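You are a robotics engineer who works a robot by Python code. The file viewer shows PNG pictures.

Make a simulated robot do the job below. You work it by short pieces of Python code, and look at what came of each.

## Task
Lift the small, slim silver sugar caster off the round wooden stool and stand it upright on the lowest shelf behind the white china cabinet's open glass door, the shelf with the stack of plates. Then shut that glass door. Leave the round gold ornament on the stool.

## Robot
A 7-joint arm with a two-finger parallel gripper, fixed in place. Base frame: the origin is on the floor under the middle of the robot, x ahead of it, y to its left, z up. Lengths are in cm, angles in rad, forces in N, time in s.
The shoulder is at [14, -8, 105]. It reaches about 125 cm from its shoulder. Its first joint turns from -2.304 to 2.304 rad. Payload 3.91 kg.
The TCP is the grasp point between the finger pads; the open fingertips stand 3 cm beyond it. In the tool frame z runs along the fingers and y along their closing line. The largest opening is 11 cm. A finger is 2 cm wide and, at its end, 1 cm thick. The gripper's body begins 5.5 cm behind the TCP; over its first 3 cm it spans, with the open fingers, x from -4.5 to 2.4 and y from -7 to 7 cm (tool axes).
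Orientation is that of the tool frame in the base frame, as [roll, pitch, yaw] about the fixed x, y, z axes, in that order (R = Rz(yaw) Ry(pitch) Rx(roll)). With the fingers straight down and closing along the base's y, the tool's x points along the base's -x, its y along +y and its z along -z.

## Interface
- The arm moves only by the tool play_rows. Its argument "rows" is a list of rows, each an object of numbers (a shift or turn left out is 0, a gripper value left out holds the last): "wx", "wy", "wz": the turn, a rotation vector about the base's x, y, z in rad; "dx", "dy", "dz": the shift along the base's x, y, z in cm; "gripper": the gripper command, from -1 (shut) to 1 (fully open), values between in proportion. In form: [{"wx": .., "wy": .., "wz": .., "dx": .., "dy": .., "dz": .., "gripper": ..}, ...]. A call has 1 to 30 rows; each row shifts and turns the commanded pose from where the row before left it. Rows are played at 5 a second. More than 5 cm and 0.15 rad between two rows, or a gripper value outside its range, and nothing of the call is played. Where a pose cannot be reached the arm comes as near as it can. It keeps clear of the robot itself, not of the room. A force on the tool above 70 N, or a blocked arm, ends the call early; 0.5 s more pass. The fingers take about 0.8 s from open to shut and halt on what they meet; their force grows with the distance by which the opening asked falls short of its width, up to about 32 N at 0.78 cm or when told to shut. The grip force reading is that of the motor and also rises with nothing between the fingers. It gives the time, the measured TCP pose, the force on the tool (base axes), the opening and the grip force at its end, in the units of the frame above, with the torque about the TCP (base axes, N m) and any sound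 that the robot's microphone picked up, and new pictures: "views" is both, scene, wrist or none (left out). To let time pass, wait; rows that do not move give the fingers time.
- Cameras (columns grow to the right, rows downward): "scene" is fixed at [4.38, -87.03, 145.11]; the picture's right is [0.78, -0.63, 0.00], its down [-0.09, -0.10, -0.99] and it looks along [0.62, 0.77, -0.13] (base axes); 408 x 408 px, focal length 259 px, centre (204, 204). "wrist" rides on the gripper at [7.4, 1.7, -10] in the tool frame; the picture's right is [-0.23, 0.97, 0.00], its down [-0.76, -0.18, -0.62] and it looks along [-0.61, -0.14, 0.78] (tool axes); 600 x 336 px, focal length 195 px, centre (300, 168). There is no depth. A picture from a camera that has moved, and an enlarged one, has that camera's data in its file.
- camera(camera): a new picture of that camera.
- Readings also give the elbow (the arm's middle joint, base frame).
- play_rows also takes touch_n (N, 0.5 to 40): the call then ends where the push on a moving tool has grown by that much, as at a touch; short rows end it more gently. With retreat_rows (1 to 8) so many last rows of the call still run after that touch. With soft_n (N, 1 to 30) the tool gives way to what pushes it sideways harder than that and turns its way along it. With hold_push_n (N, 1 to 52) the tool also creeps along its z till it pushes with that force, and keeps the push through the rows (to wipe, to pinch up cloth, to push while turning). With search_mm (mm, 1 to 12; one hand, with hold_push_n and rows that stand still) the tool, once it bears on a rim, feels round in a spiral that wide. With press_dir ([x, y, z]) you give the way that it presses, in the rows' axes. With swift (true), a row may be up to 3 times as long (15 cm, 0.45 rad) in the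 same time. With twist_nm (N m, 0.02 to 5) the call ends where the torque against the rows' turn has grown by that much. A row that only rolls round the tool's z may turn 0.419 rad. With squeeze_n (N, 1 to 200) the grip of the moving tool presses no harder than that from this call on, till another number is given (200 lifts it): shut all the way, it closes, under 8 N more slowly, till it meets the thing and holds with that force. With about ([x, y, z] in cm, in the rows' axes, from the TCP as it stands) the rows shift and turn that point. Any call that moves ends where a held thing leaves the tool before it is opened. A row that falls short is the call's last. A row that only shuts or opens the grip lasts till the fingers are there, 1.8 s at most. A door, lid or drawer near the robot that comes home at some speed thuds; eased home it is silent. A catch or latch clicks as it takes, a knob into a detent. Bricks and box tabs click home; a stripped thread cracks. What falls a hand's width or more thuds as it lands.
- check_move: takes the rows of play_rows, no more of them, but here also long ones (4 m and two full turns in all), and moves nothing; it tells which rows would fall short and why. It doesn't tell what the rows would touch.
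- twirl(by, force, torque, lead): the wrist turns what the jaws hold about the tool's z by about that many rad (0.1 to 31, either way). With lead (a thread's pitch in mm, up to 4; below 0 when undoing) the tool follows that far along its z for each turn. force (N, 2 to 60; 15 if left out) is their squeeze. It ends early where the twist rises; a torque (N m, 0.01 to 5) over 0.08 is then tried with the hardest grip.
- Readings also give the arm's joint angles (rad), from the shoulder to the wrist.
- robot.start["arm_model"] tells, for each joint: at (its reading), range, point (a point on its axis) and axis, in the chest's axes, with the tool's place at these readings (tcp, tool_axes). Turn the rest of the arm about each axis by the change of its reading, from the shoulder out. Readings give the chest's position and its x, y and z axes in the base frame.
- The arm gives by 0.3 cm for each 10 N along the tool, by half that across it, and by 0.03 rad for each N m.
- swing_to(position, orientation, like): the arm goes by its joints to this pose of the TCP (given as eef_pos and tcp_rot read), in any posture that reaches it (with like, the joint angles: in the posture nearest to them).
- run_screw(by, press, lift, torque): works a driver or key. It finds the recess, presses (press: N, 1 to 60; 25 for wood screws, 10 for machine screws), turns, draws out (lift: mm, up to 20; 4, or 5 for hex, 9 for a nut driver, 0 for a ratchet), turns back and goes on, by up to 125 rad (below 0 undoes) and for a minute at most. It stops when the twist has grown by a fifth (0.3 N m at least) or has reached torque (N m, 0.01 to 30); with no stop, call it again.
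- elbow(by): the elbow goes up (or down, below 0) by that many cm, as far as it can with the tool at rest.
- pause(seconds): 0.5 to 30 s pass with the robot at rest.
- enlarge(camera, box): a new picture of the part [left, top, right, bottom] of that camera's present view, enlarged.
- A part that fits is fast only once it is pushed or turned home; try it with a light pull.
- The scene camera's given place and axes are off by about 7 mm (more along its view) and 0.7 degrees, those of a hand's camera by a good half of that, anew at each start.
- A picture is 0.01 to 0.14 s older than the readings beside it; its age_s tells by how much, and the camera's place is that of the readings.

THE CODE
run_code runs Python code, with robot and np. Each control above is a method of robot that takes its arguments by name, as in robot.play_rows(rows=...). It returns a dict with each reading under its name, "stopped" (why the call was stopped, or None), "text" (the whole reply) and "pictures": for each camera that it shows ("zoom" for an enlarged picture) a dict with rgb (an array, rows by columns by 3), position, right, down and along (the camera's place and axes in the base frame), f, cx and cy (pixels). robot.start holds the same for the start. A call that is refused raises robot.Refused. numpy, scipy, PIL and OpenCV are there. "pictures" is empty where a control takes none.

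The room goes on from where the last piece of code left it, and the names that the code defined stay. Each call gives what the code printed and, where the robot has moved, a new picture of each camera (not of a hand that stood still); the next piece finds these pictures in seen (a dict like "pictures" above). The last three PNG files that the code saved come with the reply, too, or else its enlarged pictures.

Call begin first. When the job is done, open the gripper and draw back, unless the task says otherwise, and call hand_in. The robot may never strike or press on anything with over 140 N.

Request:
begin()

```text
The code runs in /workdir/runs/start0.
time: 0.0
eef_pos: [82.01, 1.78, 136.27]
tcp_rot: [3.14, 0.0, 3.141]
contact_force: [-0.4, -0.3, -0.2]
torque: [0.02, 0.01, -0.01]
width: 11.03
gripper_force: 0.0
joint angles: [-0.141, 0.265, 0.002, 1.386, 0.0, 1.491, 0.143]
elbow: [32.41, -4.97, 156.07]
chest position: [13.99, -0.11, 105.34]
chest axes: [[1.0, 0.0, -0.0001], [0.0, 1.0, 0.0], [0.0001, 0.0, 1.0]]
at 0 s; pictures: scene, wrist
```

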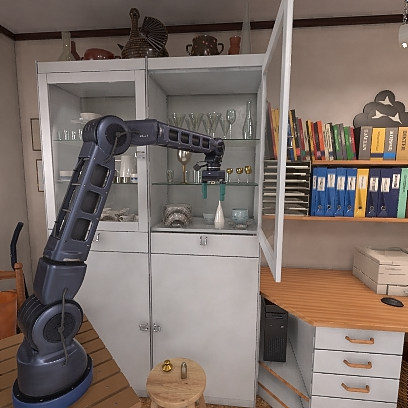

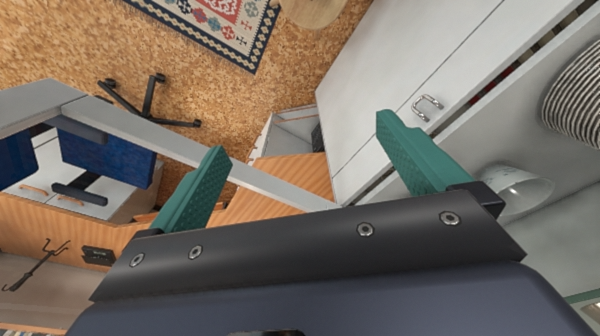

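```python
import json
from PIL import Image
print({k:v for k,v in robot.start.items() if k not in('pictures','text')})
for k,p in robot.start['pictures'].items():
    print(k,{a:b for a,b in p.items() if a!='rgb'})
r=robot.enlarge(camera='scene',box=[130,330,230,408])
Image.fromarray(r['pictures']['zoom']['rgb']).save('a.png')
print({a:b for a,b in r['pictures']['zoom'].items() if a!='rgb'}, r['pictures']['zoom']['rgb'].shape)
r=robot.enlarge(camera='scene',box=[140,130,300,290])
Image.fromarray(r['pictures']['zoom']['rgb']).save('b.png')
r=robot.enlarge(camera='scene',box=[0,0,408,408])
Image.fromarray(r['pictures']['zoom']['rgb']).save('c.png')
```

```text
{'stopped': None, 'time': 0.0, 'eef_pos': [82.01, 1.78, 136.27], 'tcp_rot': [3.14, 0.0, 3.141], 'contact_force': [-0.4, -0.3, -0.2], 'torque': [0.02, 0.01, -0.01], 'width': 11.03, 'gripper_force': 0.0, 'joint angles': [-0.141, 0.265, 0.002, 1.386, 0.0, 1.491, 0.143], 'elbow': [32.41, -4.97, 156.07], 'chest position': [13.99, -0.11, 105.34], 'chest axes': [[1.0, 0.0, -0.0001], [0.0, 1.0, 0.0], [0.0001, 0.0, 1.0]], 'arm_model': {'at': [-0.14137, 0.26477, 0.00157, 1.38562, -0.00035, 1.49121, 0.14294], 'range': [[-2.25147, 2.25147], [-1.46608, 2.05949], [-2.56563, 2.56563], [0.03491, 2.56563], [-2.86234, 2.86234], [-2.00713, 2.00713], [-3.00197, 3.00197]], 'point': [[-0.01, -8.0, -17.28], [-0.01, -8.0, -0.28], [4.2, -7.4, 15.38], [18.26, -5.39, 50.75], [34.37, -3.07, 53.92], [67.86, 1.74, 51.23], [67.86, 1.75, 44.23]], 'axis': [[0.0001, 0.0, -1.0], [-0.1409, 0.99, 0.0], [0.259, 0.0369, 0.9652], [-0.1424, 0.9898, 0.0004], [0.9867, 0.1419, -0.0794], [-0.1424, 0.9898, 0.0], [0.0001, 0.0, -1.0]], 'slides': [False, False, False, False, False, False, False], 'tcp': [67.86, 1.75, 30.73], 'tool_axes': [[-1.0, 0.0001, -0.0001],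 [0.0001, 1.0, 0.0], [0.0001, 0.0, -1.0]]}}
scene {'position': array([  4.38, -87.03, 145.11]), 'right': array([ 0.776 , -0.6308,  0.    ]), 'down': array([-0.085 , -0.1046, -0.9909]), 'along': array([ 0.625 ,  0.7689, -0.1348]), 'f': 258.7, 'cx': 204.0, 'cy': 204.0, 'age_s': 0.027}
wrist {'position': array([ 74.47,   3.49, 146.2 ]), 'right': array([ 2.287e-01,  9.735e-01, -1.000e-04]), 'down': array([ 0.7612, -0.1787,  0.6234]), 'along': array([ 0.6069, -0.1427, -0.7819]), 'f': 194.7, 'cx': 300.0, 'cy': 168.0, 'age_s': 0.023}
{'position': array([  4.38, -87.03, 145.11]), 'right': array([ 0.776 , -0.6308,  0.    ]), 'down': array([-0.085 , -0.1046, -0.9909]), 'along': array([ 0.625 ,  0.7689, -0.1348]), 'f': 1055.6, 'cx': 301.9, 'cy': -424.3, 'age_s': 0.027} (408, 408, 3)
at 0 s; pictures: a.png, b.png, c.png
```

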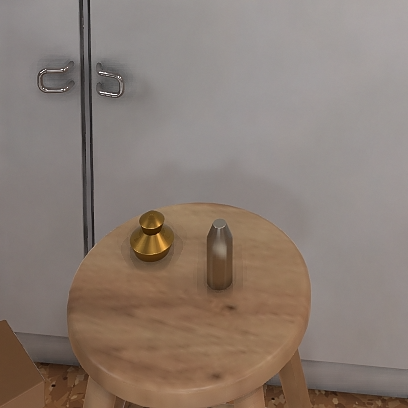

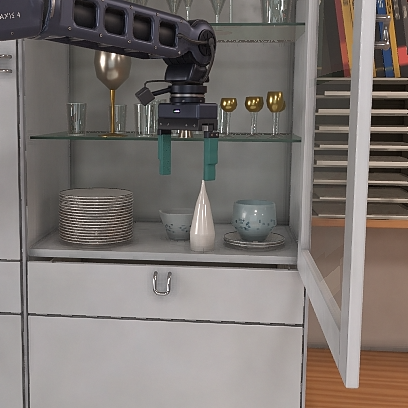

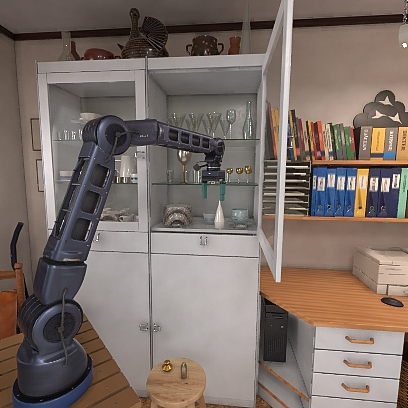

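```python
from scipy.spatial.transform import Rotation as Rot
import cv2
def ray(p,u,v):
    d=np.array(p['right'])*(u-p['cx'])/p['f']+np.array(p['down'])*(v-p['cy'])/p['f']+np.array(p['along'])
    return np.array(p['position'],float),d/np.linalg.norm(d)
def tri(*obs):
    A=np.zeros((3,3));b=np.zeros(3)
    rs=[ray(*o) for o in obs]
    for o,d in rs:
        M=np.eye(3)-np.outer(d,d);A+=M;b+=M@o
    x=np.linalg.solve(A,b)
    return x.round(2),[round(float(np.linalg.norm(np.cross(x-o,d))),2) for o,d in rs]
def onz(p,u,v,z):
    o,d=ray(p,u,v);return (o+d*(z-o[2])/d[2]).round(2)
def proj(p,x):
    x=np.array(x,float)-p['position'];a=x@p['along']
    return np.array([p['cx']+p['f']*(x@p['right'])/a,p['cy']+p['f']*(x@p['down'])/a]).round(1)
S0=robot.start['pictures']['scene'];W0=robot.start['pictures']['wrist']
def up(p,name,k=2,box=None):
    im=p['rgb']
    if box: im=im[box[1]:box[3],box[0]:box[2]]
    Image.fromarray(cv2.resize(im,None,fx=k,fy=k,interpolation=cv2.INTER_CUBIC)).save(name)
print('handle',tri((S0,203.5,241),(W0,427,107)))
print('hinge bottom',tri((S0,259,234),(W0,338,205)))
print('door corner',tri((S0,278,282),(W0,50,80)))
print('plates',tri((S0,178,214),(W0,590,90)))
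print('cup',tri((S0,211,218),(W0,520,190)))
up(W0,'a.png',2)
up(S0,'b.png',2.5)
```

```text
handle (array([ 97.28,  27.68, 103.1 ]), [0.02, 0.02])
hinge bottom (array([119.21,   4.37, 108.6 ]), [0.28, 0.28])
door corner (array([ 73.01, -41.07, 109.46]), [0.63, 0.63])
plates (array([ 91.62,  43.42, 117.3 ]), [1.4, 1.4])
cup (array([122.6 ,  50.71, 110.32]), [0.14, 0.14])
at 0 s; pictures: a.png, b.png
```

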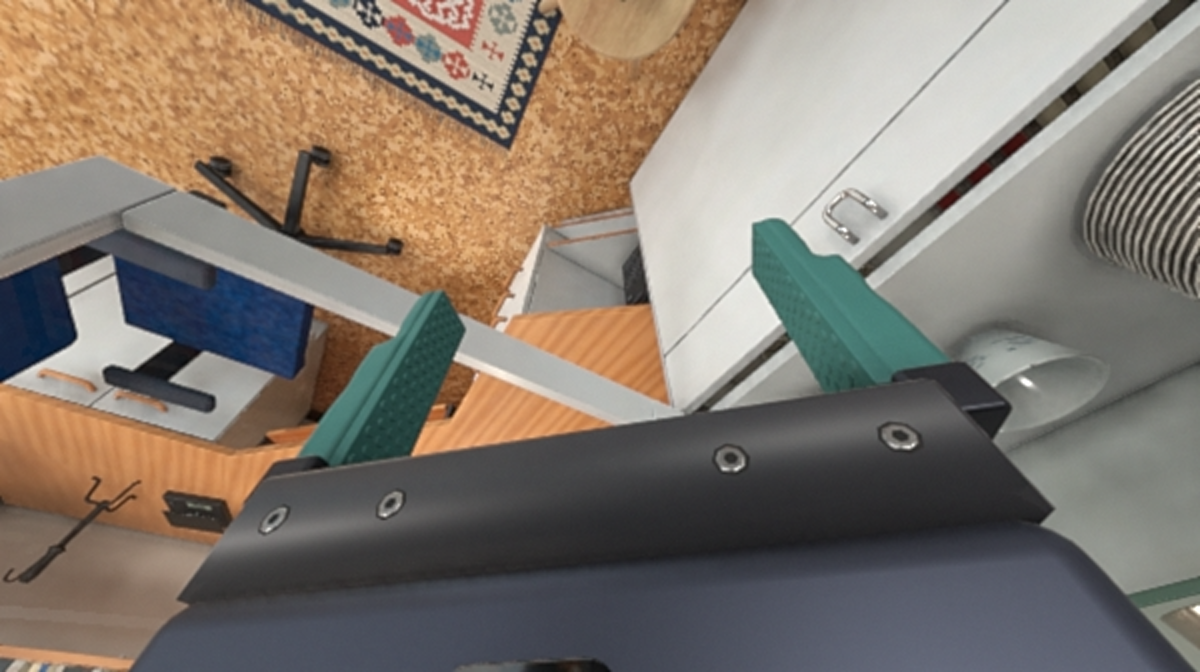

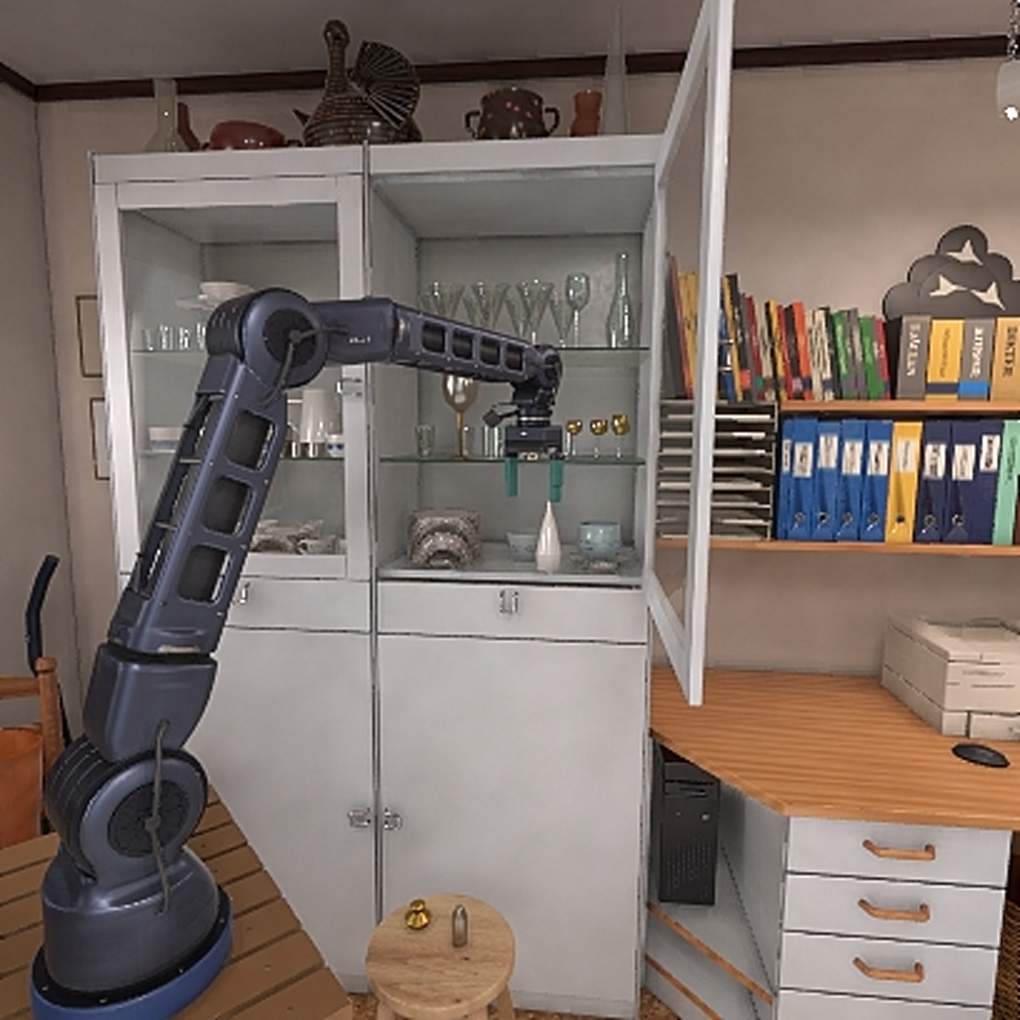

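```python
last=dict(robot.start)
def Rm(rpy): return Rot.from_euler('xyz',rpy).as_matrix()
def ori(az,e,roll=0):
    az,e=np.radians([az,e])
    z=np.array([np.cos(e)*np.cos(az),np.cos(e)*np.sin(az),-np.sin(e)])
    y=np.array([-np.sin(az),np.cos(az),0]);x=np.cross(y,z)
    return np.column_stack([x,y,z])@Rot.from_euler('z',np.radians(roll)).as_matrix()
def rpy(R): return Rot.from_matrix(R).as_euler('xyz').tolist()
def mkrows(p,R=None,step=4.0,ang=0.12,p0=None,R0=None,n=None):
    if p0 is None: p0=np.array(last['eef_pos'],float)
    if R0 is None: R0=Rm(last['tcp_rot'])
    d=np.array(p,float)-p0
    w=np.zeros(3) if R is None else Rot.from_matrix(R@R0.T).as_rotvec()
    if n is None: n=max(1,int(np.ceil(max(np.linalg.norm(d)/step,np.linalg.norm(w)/ang))))
    return [dict(dx=float(d[0]/n),dy=float(d[1]/n),dz=float(d[2]/n),wx=float(w[0]/n),wy=float(w[1]/n),wz=float(w[2]/n)) for _ in range(n)]
def show(r):
    print({k:r.get(k) for k in ('stopped','time','eef_pos','tcp_rot','contact_force','torque','width','gripper_force','joint angles','elbow')})
    ex=[k for k in r if k not in ('stopped','time','eef_pos','tcp_rot','contact_force','torque','width','gripper_force','joint angles','elbow','text','pictures','chest position','chest axes')]
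    if ex: print({k:r[k] for k in ex})
def play(rows,quiet=False,**kw):
    global last
    for i in range(0,len(rows),30):
        r=robot.play_rows(rows=rows[i:i+30],**kw);last=r
        if r['stopped']: break
    if not quiet or r['stopped']: show(r)
    return r
def go(p,R=None,step=4.0,ang=0.12,**kw):
    return play(mkrows(p,R,step,ang),**kw)
def chk(p,R=None,**kw):
    r=robot.check_move(rows=mkrows(p,R,**kw)[:30]);print(r['text'])
def cam(c='wrist'):
    return robot.camera(camera=c)['pictures'][c]
def zoom(c,box,name=None):
    p=robot.enlarge(camera=c,box=[int(b) for b in box])['pictures']['zoom']
    if name: Image.fromarray(p['rgb']).save(name)
    return p
chk([78,5,134],ori(45,60))
r=go([78,5,134],ori(45,60))
W1=cam();up(W1,'a.png',2)
print(r['text'])
```

```text
every row is in reach
{'stopped': None, 'time': 2.9, 'eef_pos': [77.83, 5.05, 134.11], 'tcp_rot': [-3.139, 0.523, -2.355], 'contact_force': [-0.1, 0.0, 0.0], 'torque': [0.03, -0.02, 0.01], 'width': 11.03, 'gripper_force': 0.1, 'joint angles': [-0.019, 0.052, 0.086, 1.754, 0.389, 0.949, -0.846], 'elbow': [21.45, -7.43, 158.78]}
{"joints allow a turn about the tool's z of": [3.84, -2.094]}
time: 2.9
eef_pos: [77.83, 5.05, 134.11]
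tcp_rot: [-3.139, 0.523, -2.355]
contact_force: [-0.1, 0.0, 0.0]
torque: [0.03, -0.02, 0.01]
width: 11.03
gripper_force: 0.1
joint angles: [-0.019, 0.052, 0.086, 1.754, 0.389, 0.949, -0.846]
elbow: [21.45, -7.43, 158.78]
joints allow a turn about the tool's z of: [3.84, -2.094]
chest position: [13.99, -0.11, 105.34]
chest axes: [[1.0, 0.0, 0.0], [0.0, 1.0, 0.0], [0.0, 0.0, 1.0]]
at 3 s; pictures: scene, wrist, a.png
```

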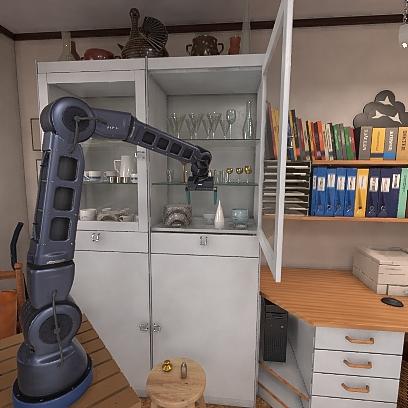

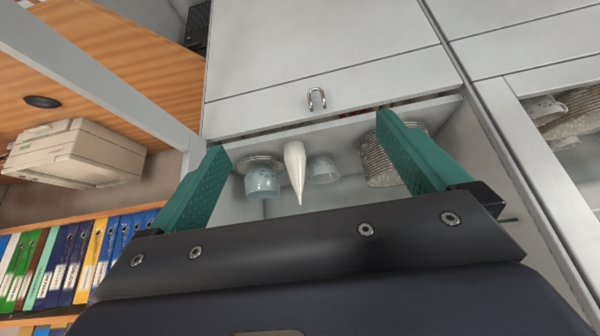

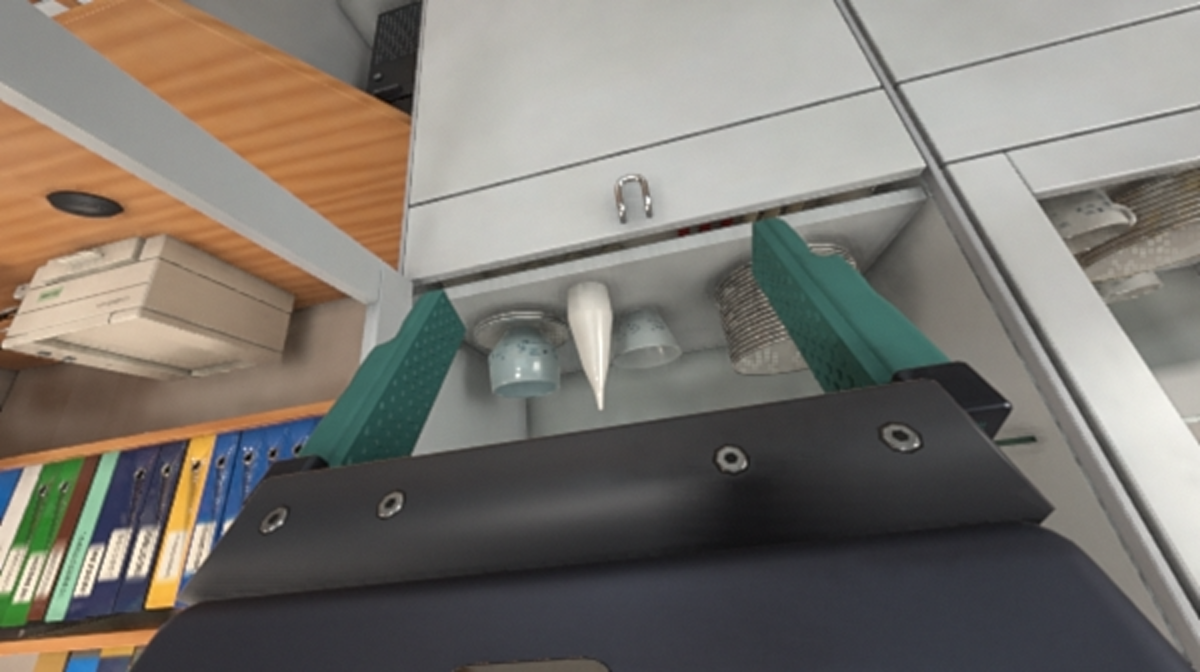

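```python
Z1=zoom('wrist',[190,60,490,228],'a.png')
print(Z1['rgb'].shape)
SZ=zoom('scene',[145,165,265,265],'b.png')
print(SZ['rgb'].shape)
r=go([74,24,128],ori(40,55))
W2=cam();up(W2,'c.png',2)
```

```text
(336, 600, 3)
(408, 408, 3)
{'stopped': None, 'time': 4.6, 'eef_pos': [74.04, 23.76, 127.67], 'tcp_rot': [3.137, 0.609, -2.443], 'contact_force': [0.3, -0.2, -0.5], 'torque': [0.0, 0.01, 0.03], 'width': 11.03, 'gripper_force': 0.1, 'joint angles': [-0.229, 0.077, 0.229, 1.874, 0.222, 0.609, -0.391], 'elbow': [21.78, -5.1, 158.54]}
{"joints allow a turn about the tool's z of": [3.316, -2.618]}
at 5 s; pictures: scene, wrist, a.png, b.png, c.png
```

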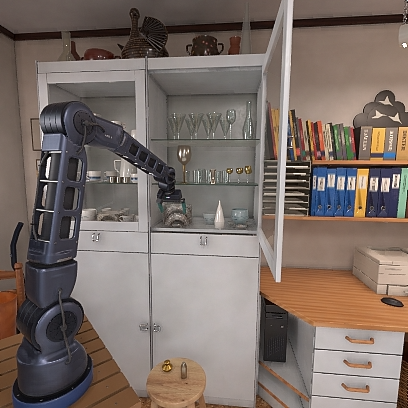

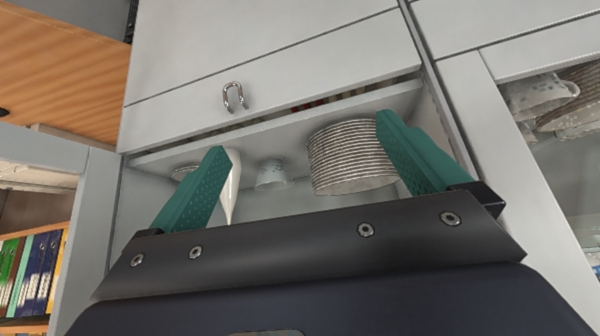

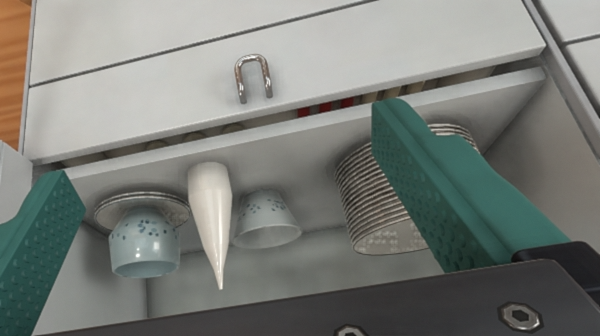

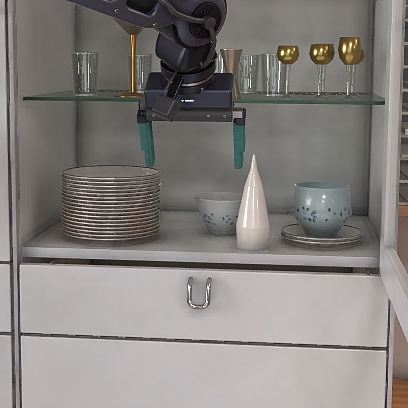

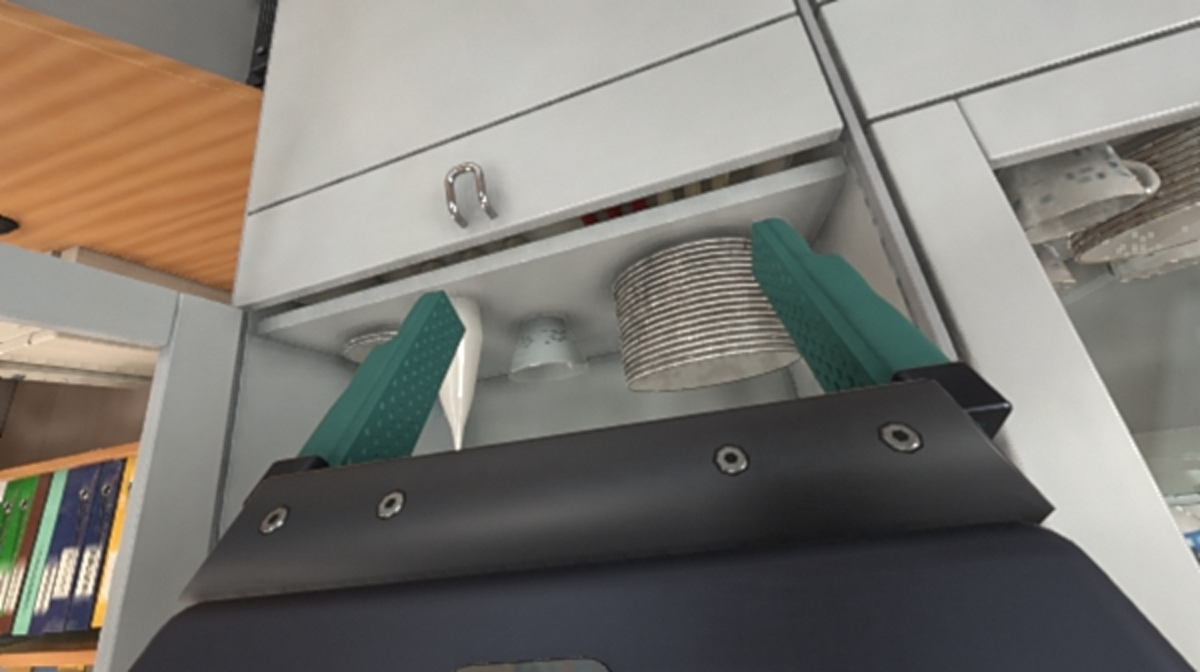

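```python
h=lambda p,u,v:(p,u/2,v/2)
print('drawer TL',tri(h(W1,924,168),h(W2,843,128),(SZ,20,264)))
print('drawer TR',tri(h(W1,403,277),h(W2,233,304),(SZ,388,277)))
print('drawer BL',tri(h(W1,885,89),h(W2,797,14),(SZ,21,334)))
print('drawer BR',tri(h(W1,409,207),h(W2,248,214),(SZ,386,349)))
print('shelf L',tri(h(W1,925,199),h(W2,845,172),(SZ,22,247)))
print('shelf R',tri(h(W2,258,333),(SZ,380,258)))
print('vase tip',tri(h(W1,601,410),(SZ,253,155)))
print('glass L',tri(h(W1,1036,438),(SZ,23,98)))
print('handle a',tri(h(W1,622,221),h(W2,463,224),(SZ,209,279)))
print('handle b',tri(h(W1,649,215),h(W2,494,215),(SZ,191,278)))
```

```text
drawer TL (array([ 75.2 ,  51.91, 107.51]), [0.75, 0.19, 0.85])
drawer TR (array([119.19,   3.84, 108.57]), [0.59, 0.99, 1.55])
drawer BL (array([74.77, 51.2 , 94.79]), [0.92, 0.26, 0.69])
drawer BR (array([119.84,   3.9 ,  96.01]), [0.74, 1.06, 1.76])
shelf L (array([ 76.75,  53.78, 110.14]), [0.83, 0.31, 0.88])
shelf R (array([119.48,   6.09, 111.34]), [1.49, 1.49])
vase tip (array([110.77,  28.19, 127.26]), [1.42, 1.42])
glass L (array([ 76.42,  49.79, 137.53]), [1.14, 1.14])
handle a (array([ 98.72,  25.64, 106.75]), [0.49, 0.97, 1.27])
handle b (array([ 96.63,  28.25, 106.58]), [0.46, 0.91, 1.04])
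at 5 s; pictures: none, as the robot has not moved
```

```python
O=np.array([119.3,4.0,0]);U=np.array([-0.681,0.732,0]);N=np.array([0.732,0.681,0])
def cab(x): x=np.array(x)-O;return np.array([x@U,x@N,x[2]]).round(1)
def wor(u,n,z): return O+U*u+N*n+np.array([0,0,z])
def rect(p,z,ur,nr,s=10):
    us=np.arange(ur[1],ur[0],-1/s);ns=np.arange(nr[1],nr[0],-1/s)
    uu,nn=np.meshgrid(us,ns)
    X=O+uu[...,None]*U+nn[...,None]*N+np.array([0,0,z])-p['position']
    a=X@p['along'];mx=p['cx']+p['f']*(X@p['right'])/a-.5;my=p['cy']+p['f']*(X@p['down'])/a-.5
    im=cv2.remap(p['rgb'],mx.astype('f4'),my.astype('f4'),cv2.INTER_CUBIC).copy()
    for u in range(int(np.ceil(ur[0]/5))*5,ur[1],5):
        x=int((ur[1]-u)*s);cv2.line(im,(x,0),(x,im.shape[0]),(255,255,0),1);cv2.putText(im,str(u),(x+2,12),0,.4,(255,0,0))
    for n in range(int(np.ceil(nr[0]/5))*5,nr[1],5):
        y=int((nr[1]-n)*s);cv2.line(im,(0,y),(im.shape[1],y),(255,255,0),1);cv2.putText(im,str(n),(2,y-2),0,.4,(255,0,0))
    return im
Image.fromarray(np.vstack([rect(p,110.5,(-3,70),(-5,40)) for p in (Z1,W2)])).save('a.png')
r=go([70,12,118],ori(10,90))
W3=cam();up(W3,'b.png',2)
```

```text
{'stopped': None, 'time': 6.6, 'eef_pos': [69.95, 12.29, 118.26], 'tcp_rot': [-3.137, 0.005, -2.966], 'contact_force': [0.1, 1.3, 0.0], 'torque': [-0.01, 0.0, 0.01], 'width': 11.03, 'gripper_force': 0.1, 'joint angles': [-0.239, 0.162, 0.12, 1.894, -0.026, 1.082, 0.194], 'elbow': [26.89, -4.47, 157.59]}
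{"joints allow a turn about the tool's z of": [2.793, -3.316]}
at 7 s; pictures: scene, wrist, a.png, b.png
```

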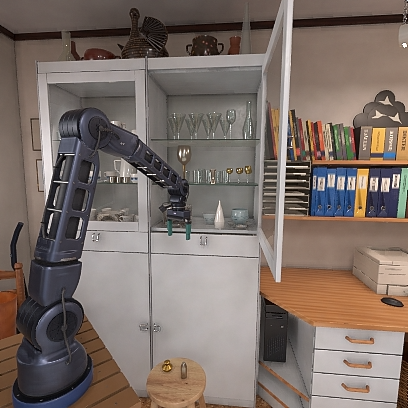

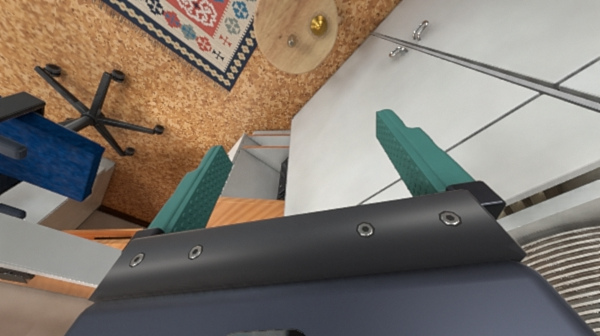

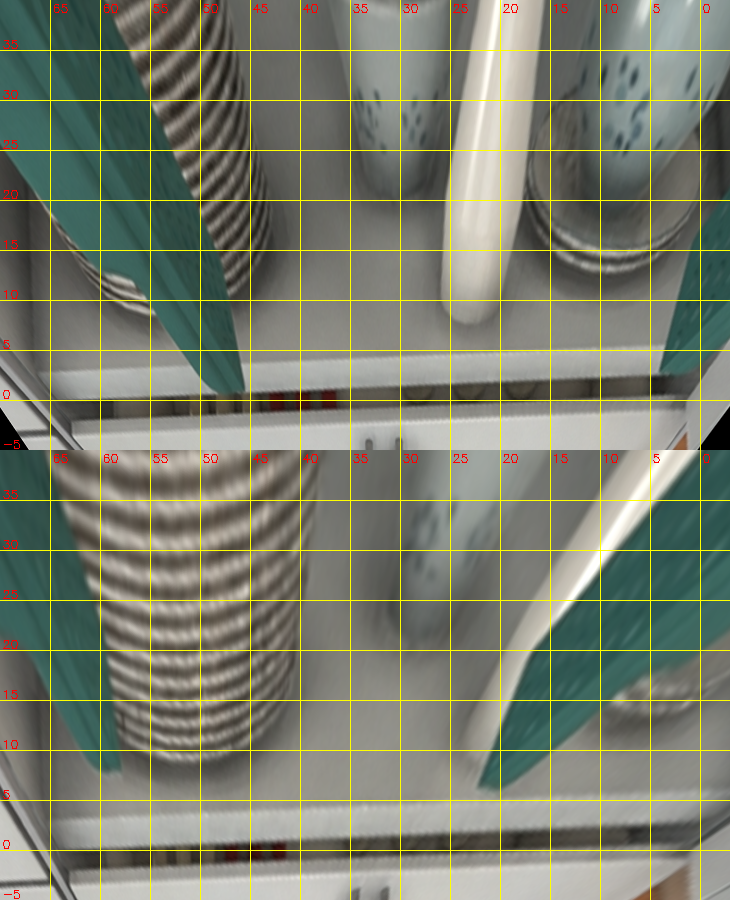

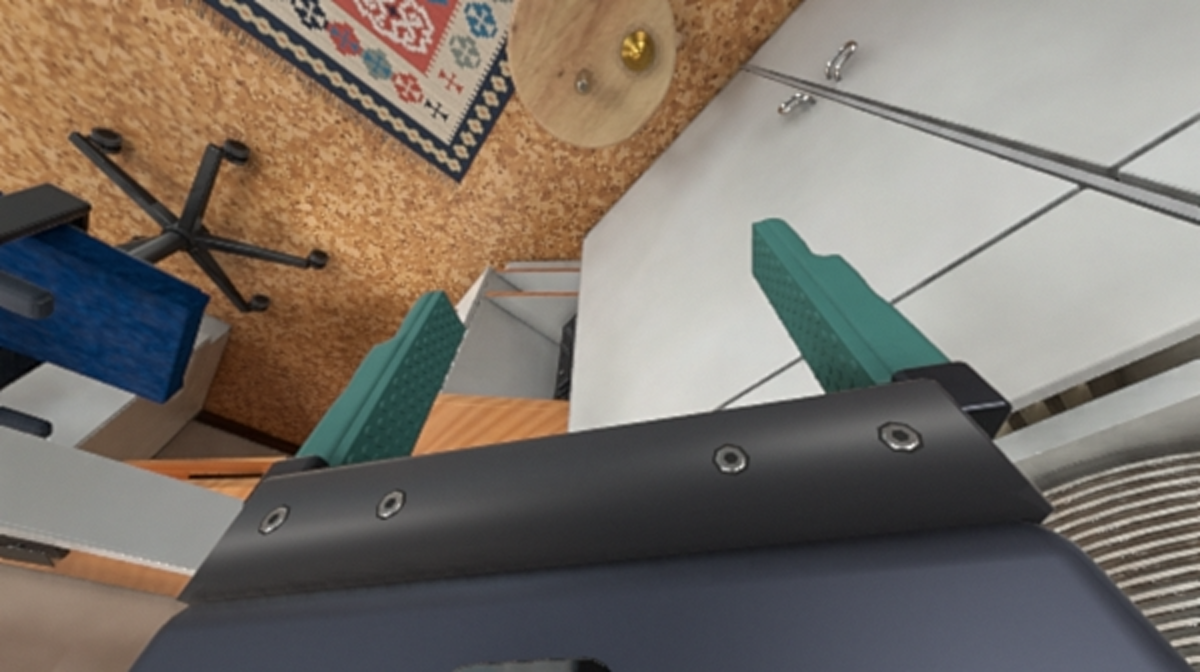

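```python
Z3=zoom('wrist',[240,0,390,84],'a.png')
SS=zoom('scene',[140,338,210,408],'b.png')
print(tri((S0,184,361.5),h(W3,584,81)),tri((S0,167,360),h(W3,637,49)))
```

```text
(array([69.94,  9.27, 50.84]), [0.01, 0.01]) (array([66.01, 18.42, 47.97]), [0.29, 0.29])
at 7 s; pictures: a.png, b.png
```

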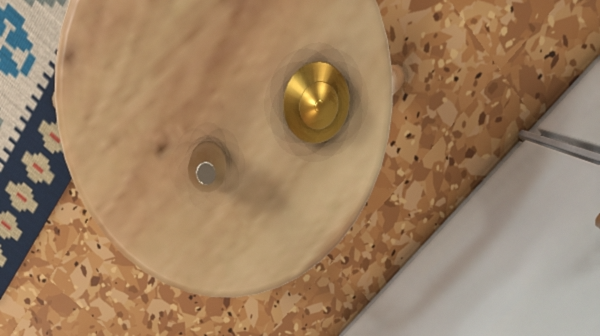

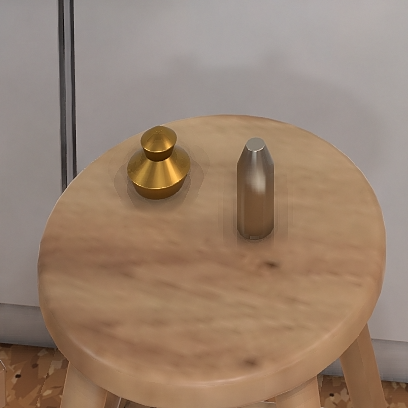

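```python
print('top',tri((Z3,205,173),(SS,255,144)),'gold top',tri((Z3,319,101),(SS,159,129)),'knot',tri((Z3,162,148),(SS,270,265)))
for z in (65,70,75,80):
    print(z,onz(S0,85,318,z),onz(S0,140,400,z),onz(S0,53,385,z))
r=go([70,10,90],ori(15,100))
W4=cam();up(W4,'a.png',2)
```

```text
top (array([70.33,  9.17, 50.2 ]), [0.51, 0.51]) gold top (array([66.33, 18.84, 47.48]), [0.21, 0.21]) knot (array([68.97,  5.07, 42.48]), [0.57, 0.57])
65 [36.71 54.97 65.  ] [ 37.73 -10.52  65.  ] [15.27 15.89 65.  ]
70 [34.69 46.11 70.  ] [ 35.65 -15.3   70.  ] [14.59  9.47 70.  ]
75 [32.67 37.25 75.  ] [ 33.56 -20.07  75.  ] [13.91  3.05 75.  ]
80 [30.65 28.38 80.  ] [ 31.48 -24.85  80.  ] [13.23 -3.38 80.  ]
{'stopped': None, 'time': 8.7, 'eef_pos': [70.1, 10.07, 89.78], 'tcp_rot': [-3.137, -0.178, -2.885], 'contact_force': [0.0, -0.3, -0.3], 'torque': [-0.01, -0.01, 0.0], 'width': 11.03, 'gripper_force': 0.0, 'joint angles': [-0.222, 0.539, 0.106, 2.026, -0.068, 0.756, 0.115], 'elbow': [44.72, -0.4, 149.26]}
{"joints allow a turn about the tool's z of": [4.014, -4.014]}
at 9 s; pictures: scene, wrist, a.png
```

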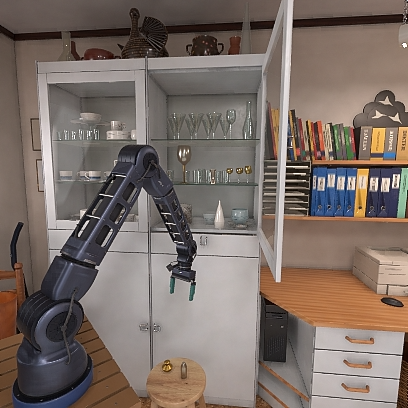

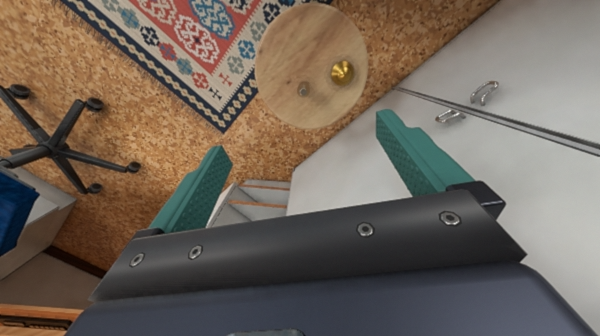

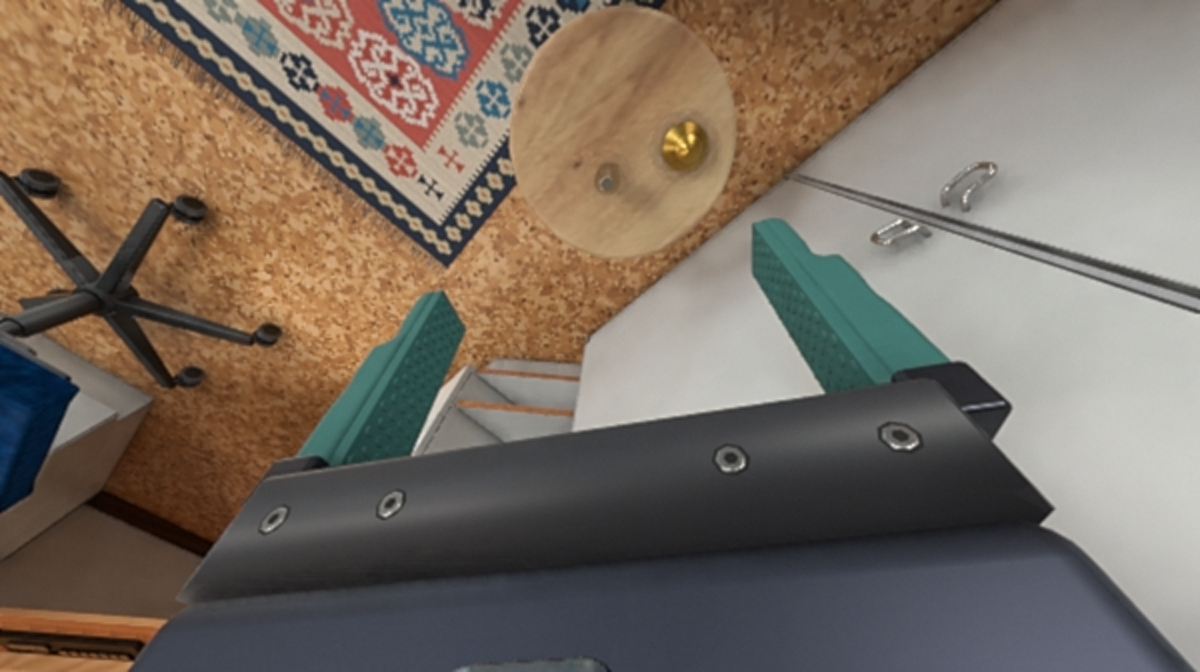

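```python
Z4=zoom('wrist',[250,30,400,114],'a.png')
Rg=ori(17,45)
chk([66,8,64],Rg)
rows=mkrows([66,8,64],Rg,step=3,ang=0.08);rows[0]['gripper']=0.3
r=play(rows)
W5=cam();up(W5,'b.png',2)
```

```text
every row is in reach
{'stopped': None, 'time': 11.9, 'eef_pos': [65.95, 7.88, 64.17], 'tcp_rot': [3.14, 0.788, -2.845], 'contact_force': [0.6, -1.2, 0.1], 'torque': [0.0, 0.0, -0.03], 'width': 7.21, 'gripper_force': 0.1, 'joint angles': [-0.396, 1.065, -0.094, 2.361, -0.026, -1.068, 0.108], 'elbow': [59.78, 11.0, 127.63]}
{"joints allow a turn about the tool's z of": [4.538, -3.316]}
at 12 s; pictures: scene, wrist, a.png, b.png
```

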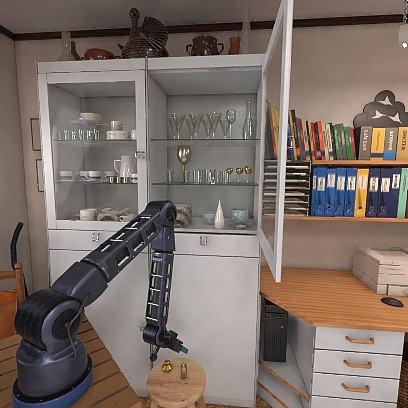

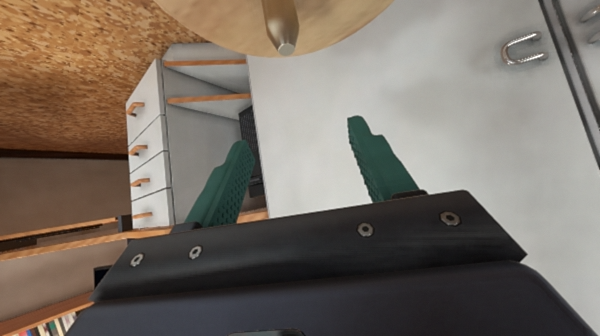

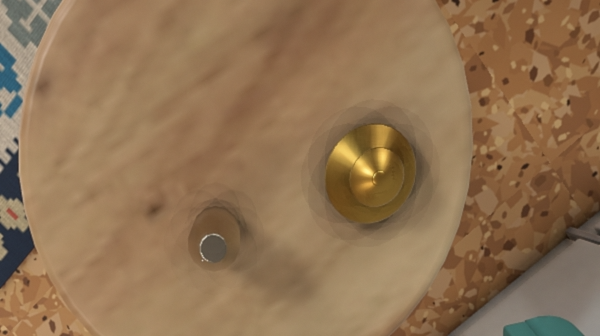

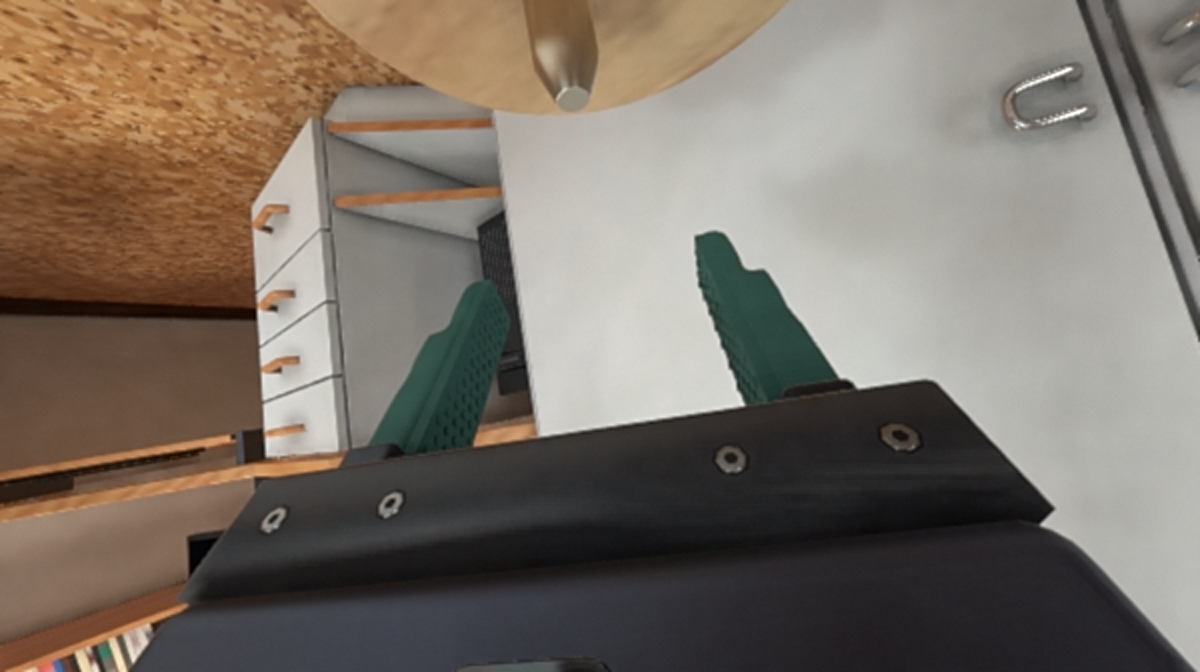

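```python
print('top',tri((Z3,205,173),(Z4,213,247),h(W5,572,98)), tri((Z4,213,247),h(W5,572,98)))
r=go([64.6,7.5,53],Rg,step=2)
W6=cam();up(W6,'a.png',2)
zoom('scene',[135,325,215,405],'b.png')
```

```text
top (array([70.54,  9.1 , 52.29]), [0.08, 0.09, 0.01]) (array([70.54,  9.14, 52.28]), [0.05, 0.05])
{'stopped': None, 'time': 13.7, 'eef_pos': [64.68, 7.5, 52.85], 'tcp_rot': [3.138, 0.788, -2.845], 'contact_force': [-0.3, 0.0, -0.4], 'torque': [0.0, 0.01, -0.01], 'width': 7.21, 'gripper_force': 0.0, 'joint angles': [-0.394, 1.306, -0.08, 2.231, -0.005, -1.176, 0.11], 'elbow': [63.5, 11.99, 114.85]}
{"joints allow a turn about the tool's z of": [3.84, -2.793]}
at 14 s; pictures: scene, wrist, a.png, b.png
```

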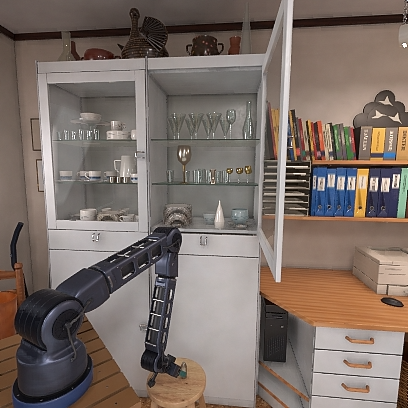

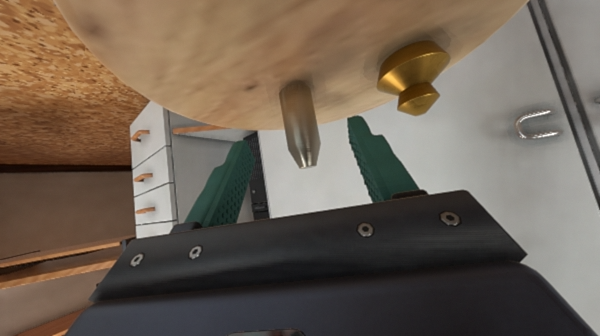

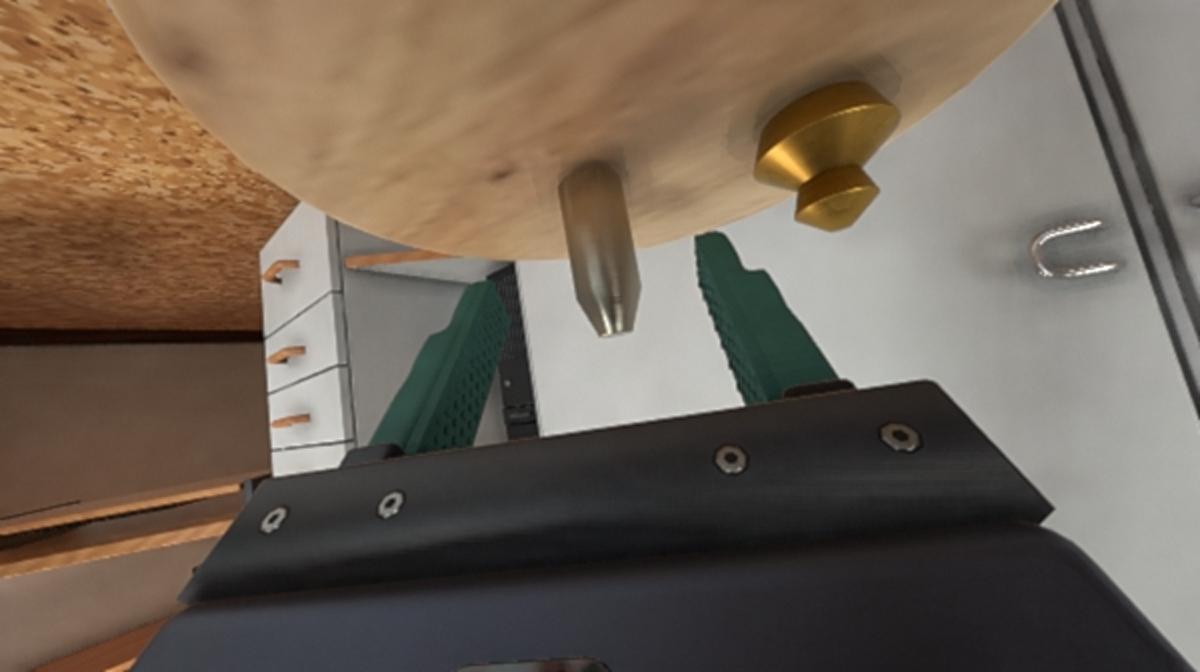

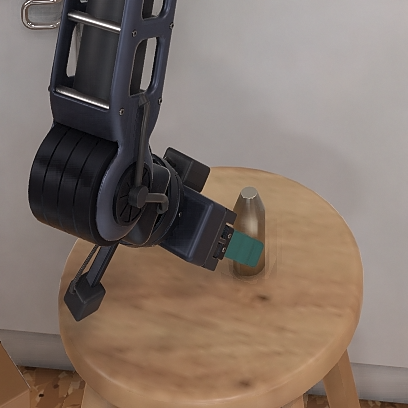

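```python
Z6=zoom('wrist',[200,65,400,177],'a.png')
print('top',tri((Z4,213,247),h(W5,572,98),h(W6,616,334)),tri(h(W5,572,98),h(W6,616,334)))
print('knot',tri((Z4,154,209),h(W6,501,175)))
print('gold top',tri((Z4,378,177),h(W6,835,229)))
def tool2w(r,x): return np.array(r['eef_pos'])+Rm(r['tcp_rot'])@np.array(x,float)
for x in ([1,3.6,3],[-1,3.6,3],[1,4.6,3],[1,-3.6,3],[-1,-3.6,3],[1,-4.6,3]):
    print(x,proj(Z6,tool2w(last,x)))
```

```text
top (array([70.41,  9.16, 52.58]), [0.09, 0.19, 0.14]) (array([69.95,  9.07, 52.75]), [0.09, 0.09])
knot (array([69.25,  5.  , 44.87]), [0.0, 0.0])
gold top (array([66.63, 18.65, 50.04]), [0.0, 0.0])
[1, 3.6, 3] [431.7 149.7]
[-1, 3.6, 3] [438.6 221.6]
[1, 4.6, 3] [474.5 140.6]
[1, -3.6, 3] [147.7 210.1]
[-1, -3.6, 3] [175.5 272.9]
[1, -4.6, 3] [111.2 217.9]
at 14 s; pictures: a.png
```

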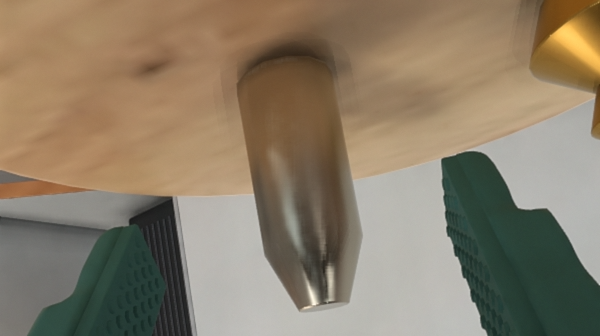

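```python
r=go([70.35,9.15,49.3],Rg,step=1.0,touch_n=4)
W7=cam();up(W7,'a.png',2)
zoom('scene',[150,335,215,400],'b.png')
print(proj(W7,[70.3,9.13,52.6])*2,proj(W7,[70.3,9.13,44.9])*2,proj(W7,last['eef_pos'])*2)
```

```text
{'stopped': None, 'time': 16.9, 'eef_pos': [70.11, 9.28, 49.44], 'tcp_rot': [-3.137, 0.778, -2.841], 'contact_force': [-0.6, 0.5, 0.4], 'torque': [0.03, -0.03, 0.02], 'width': 7.21, 'gripper_force': 0.0, 'joint angles': [-0.387, 1.344, -0.08, 2.079, -0.005, -1.056, 0.105], 'elbow': [63.97, 11.9, 113.11]}
{"joints allow a turn about the tool's z of": [3.665, -2.793]}
[607.2 425.4] [571.4 197.4] [597.  325.8]
at 17 s; pictures: scene, wrist, a.png, b.png
```

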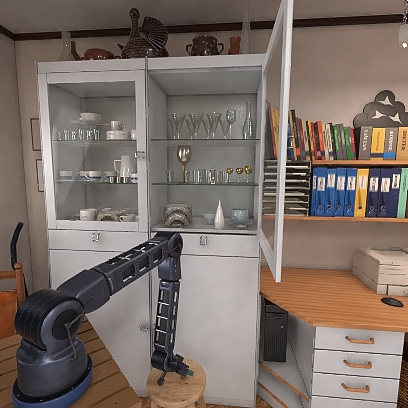

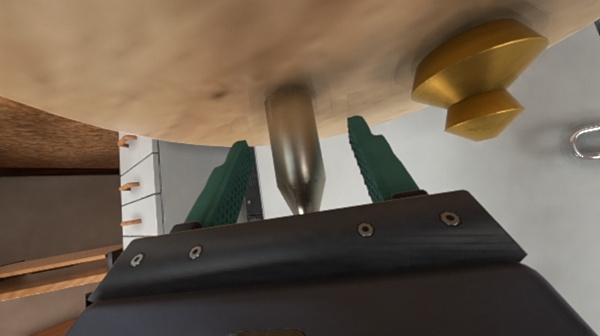

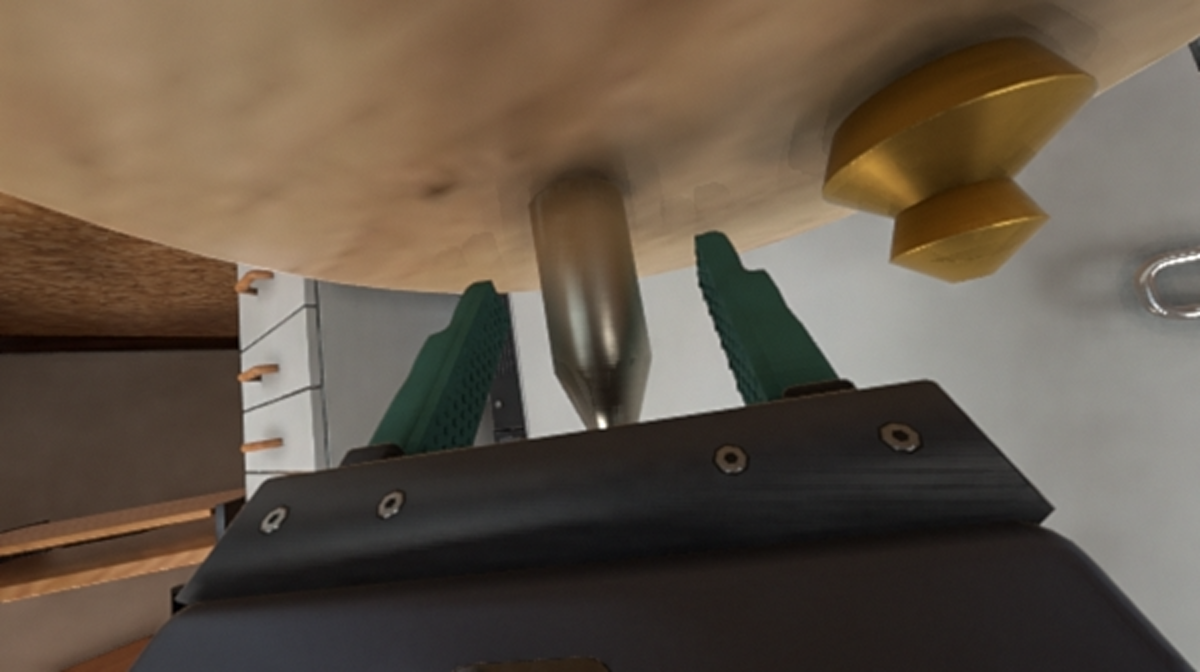

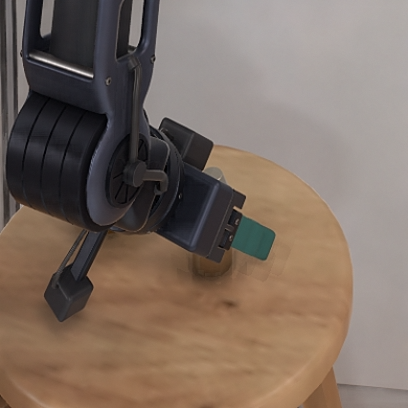

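```python
r=play([dict(dx=0.25,dy=-0.08,dz=-0.05),dict(gripper=-0.15),dict(),dict()])
r=play([dict(gripper=-1)]+[dict()]*5,squeeze_n=18)
Gpose=dict(r)
W8=cam();up(W8,'a.png',2)
```

```text
{'stopped': None, 'time': 18.2, 'eef_pos': [70.4, 9.04, 49.55], 'tcp_rot': [-3.137, 0.778, -2.841], 'contact_force': [0.3, -0.8, -0.2], 'torque': [0.01, 0.0, 0.0], 'width': 4.69, 'gripper_force': 0.0, 'joint angles': [-0.386, 1.344, -0.082, 2.073, -0.009, -1.051, 0.106], 'elbow': [63.81, 11.7, 112.83]}
{'mean force': [0.26, 0.31, 0.12], "joints allow a turn about the tool's z of": [3.665, -2.618]}
{'stopped': None, 'time': 20.6, 'eef_pos': [70.41, 9.04, 49.56], 'tcp_rot': [-3.137, 0.778, -2.841], 'contact_force': [0.9, 0.1, 0.0], 'torque': [0.0, 0.02, -0.04], 'width': 3.13, 'gripper_force': 16.0, 'joint angles': [-0.384, 1.342, -0.082, 2.073, -0.009, -1.051, 0.106], 'elbow': [63.81, 11.7, 112.83]}
{'mean force': [0.0, 0.09, -0.04], "joints allow a turn about the tool's z of": [3.665, -2.618]}
at 21 s; pictures: scene, wrist, a.png
```

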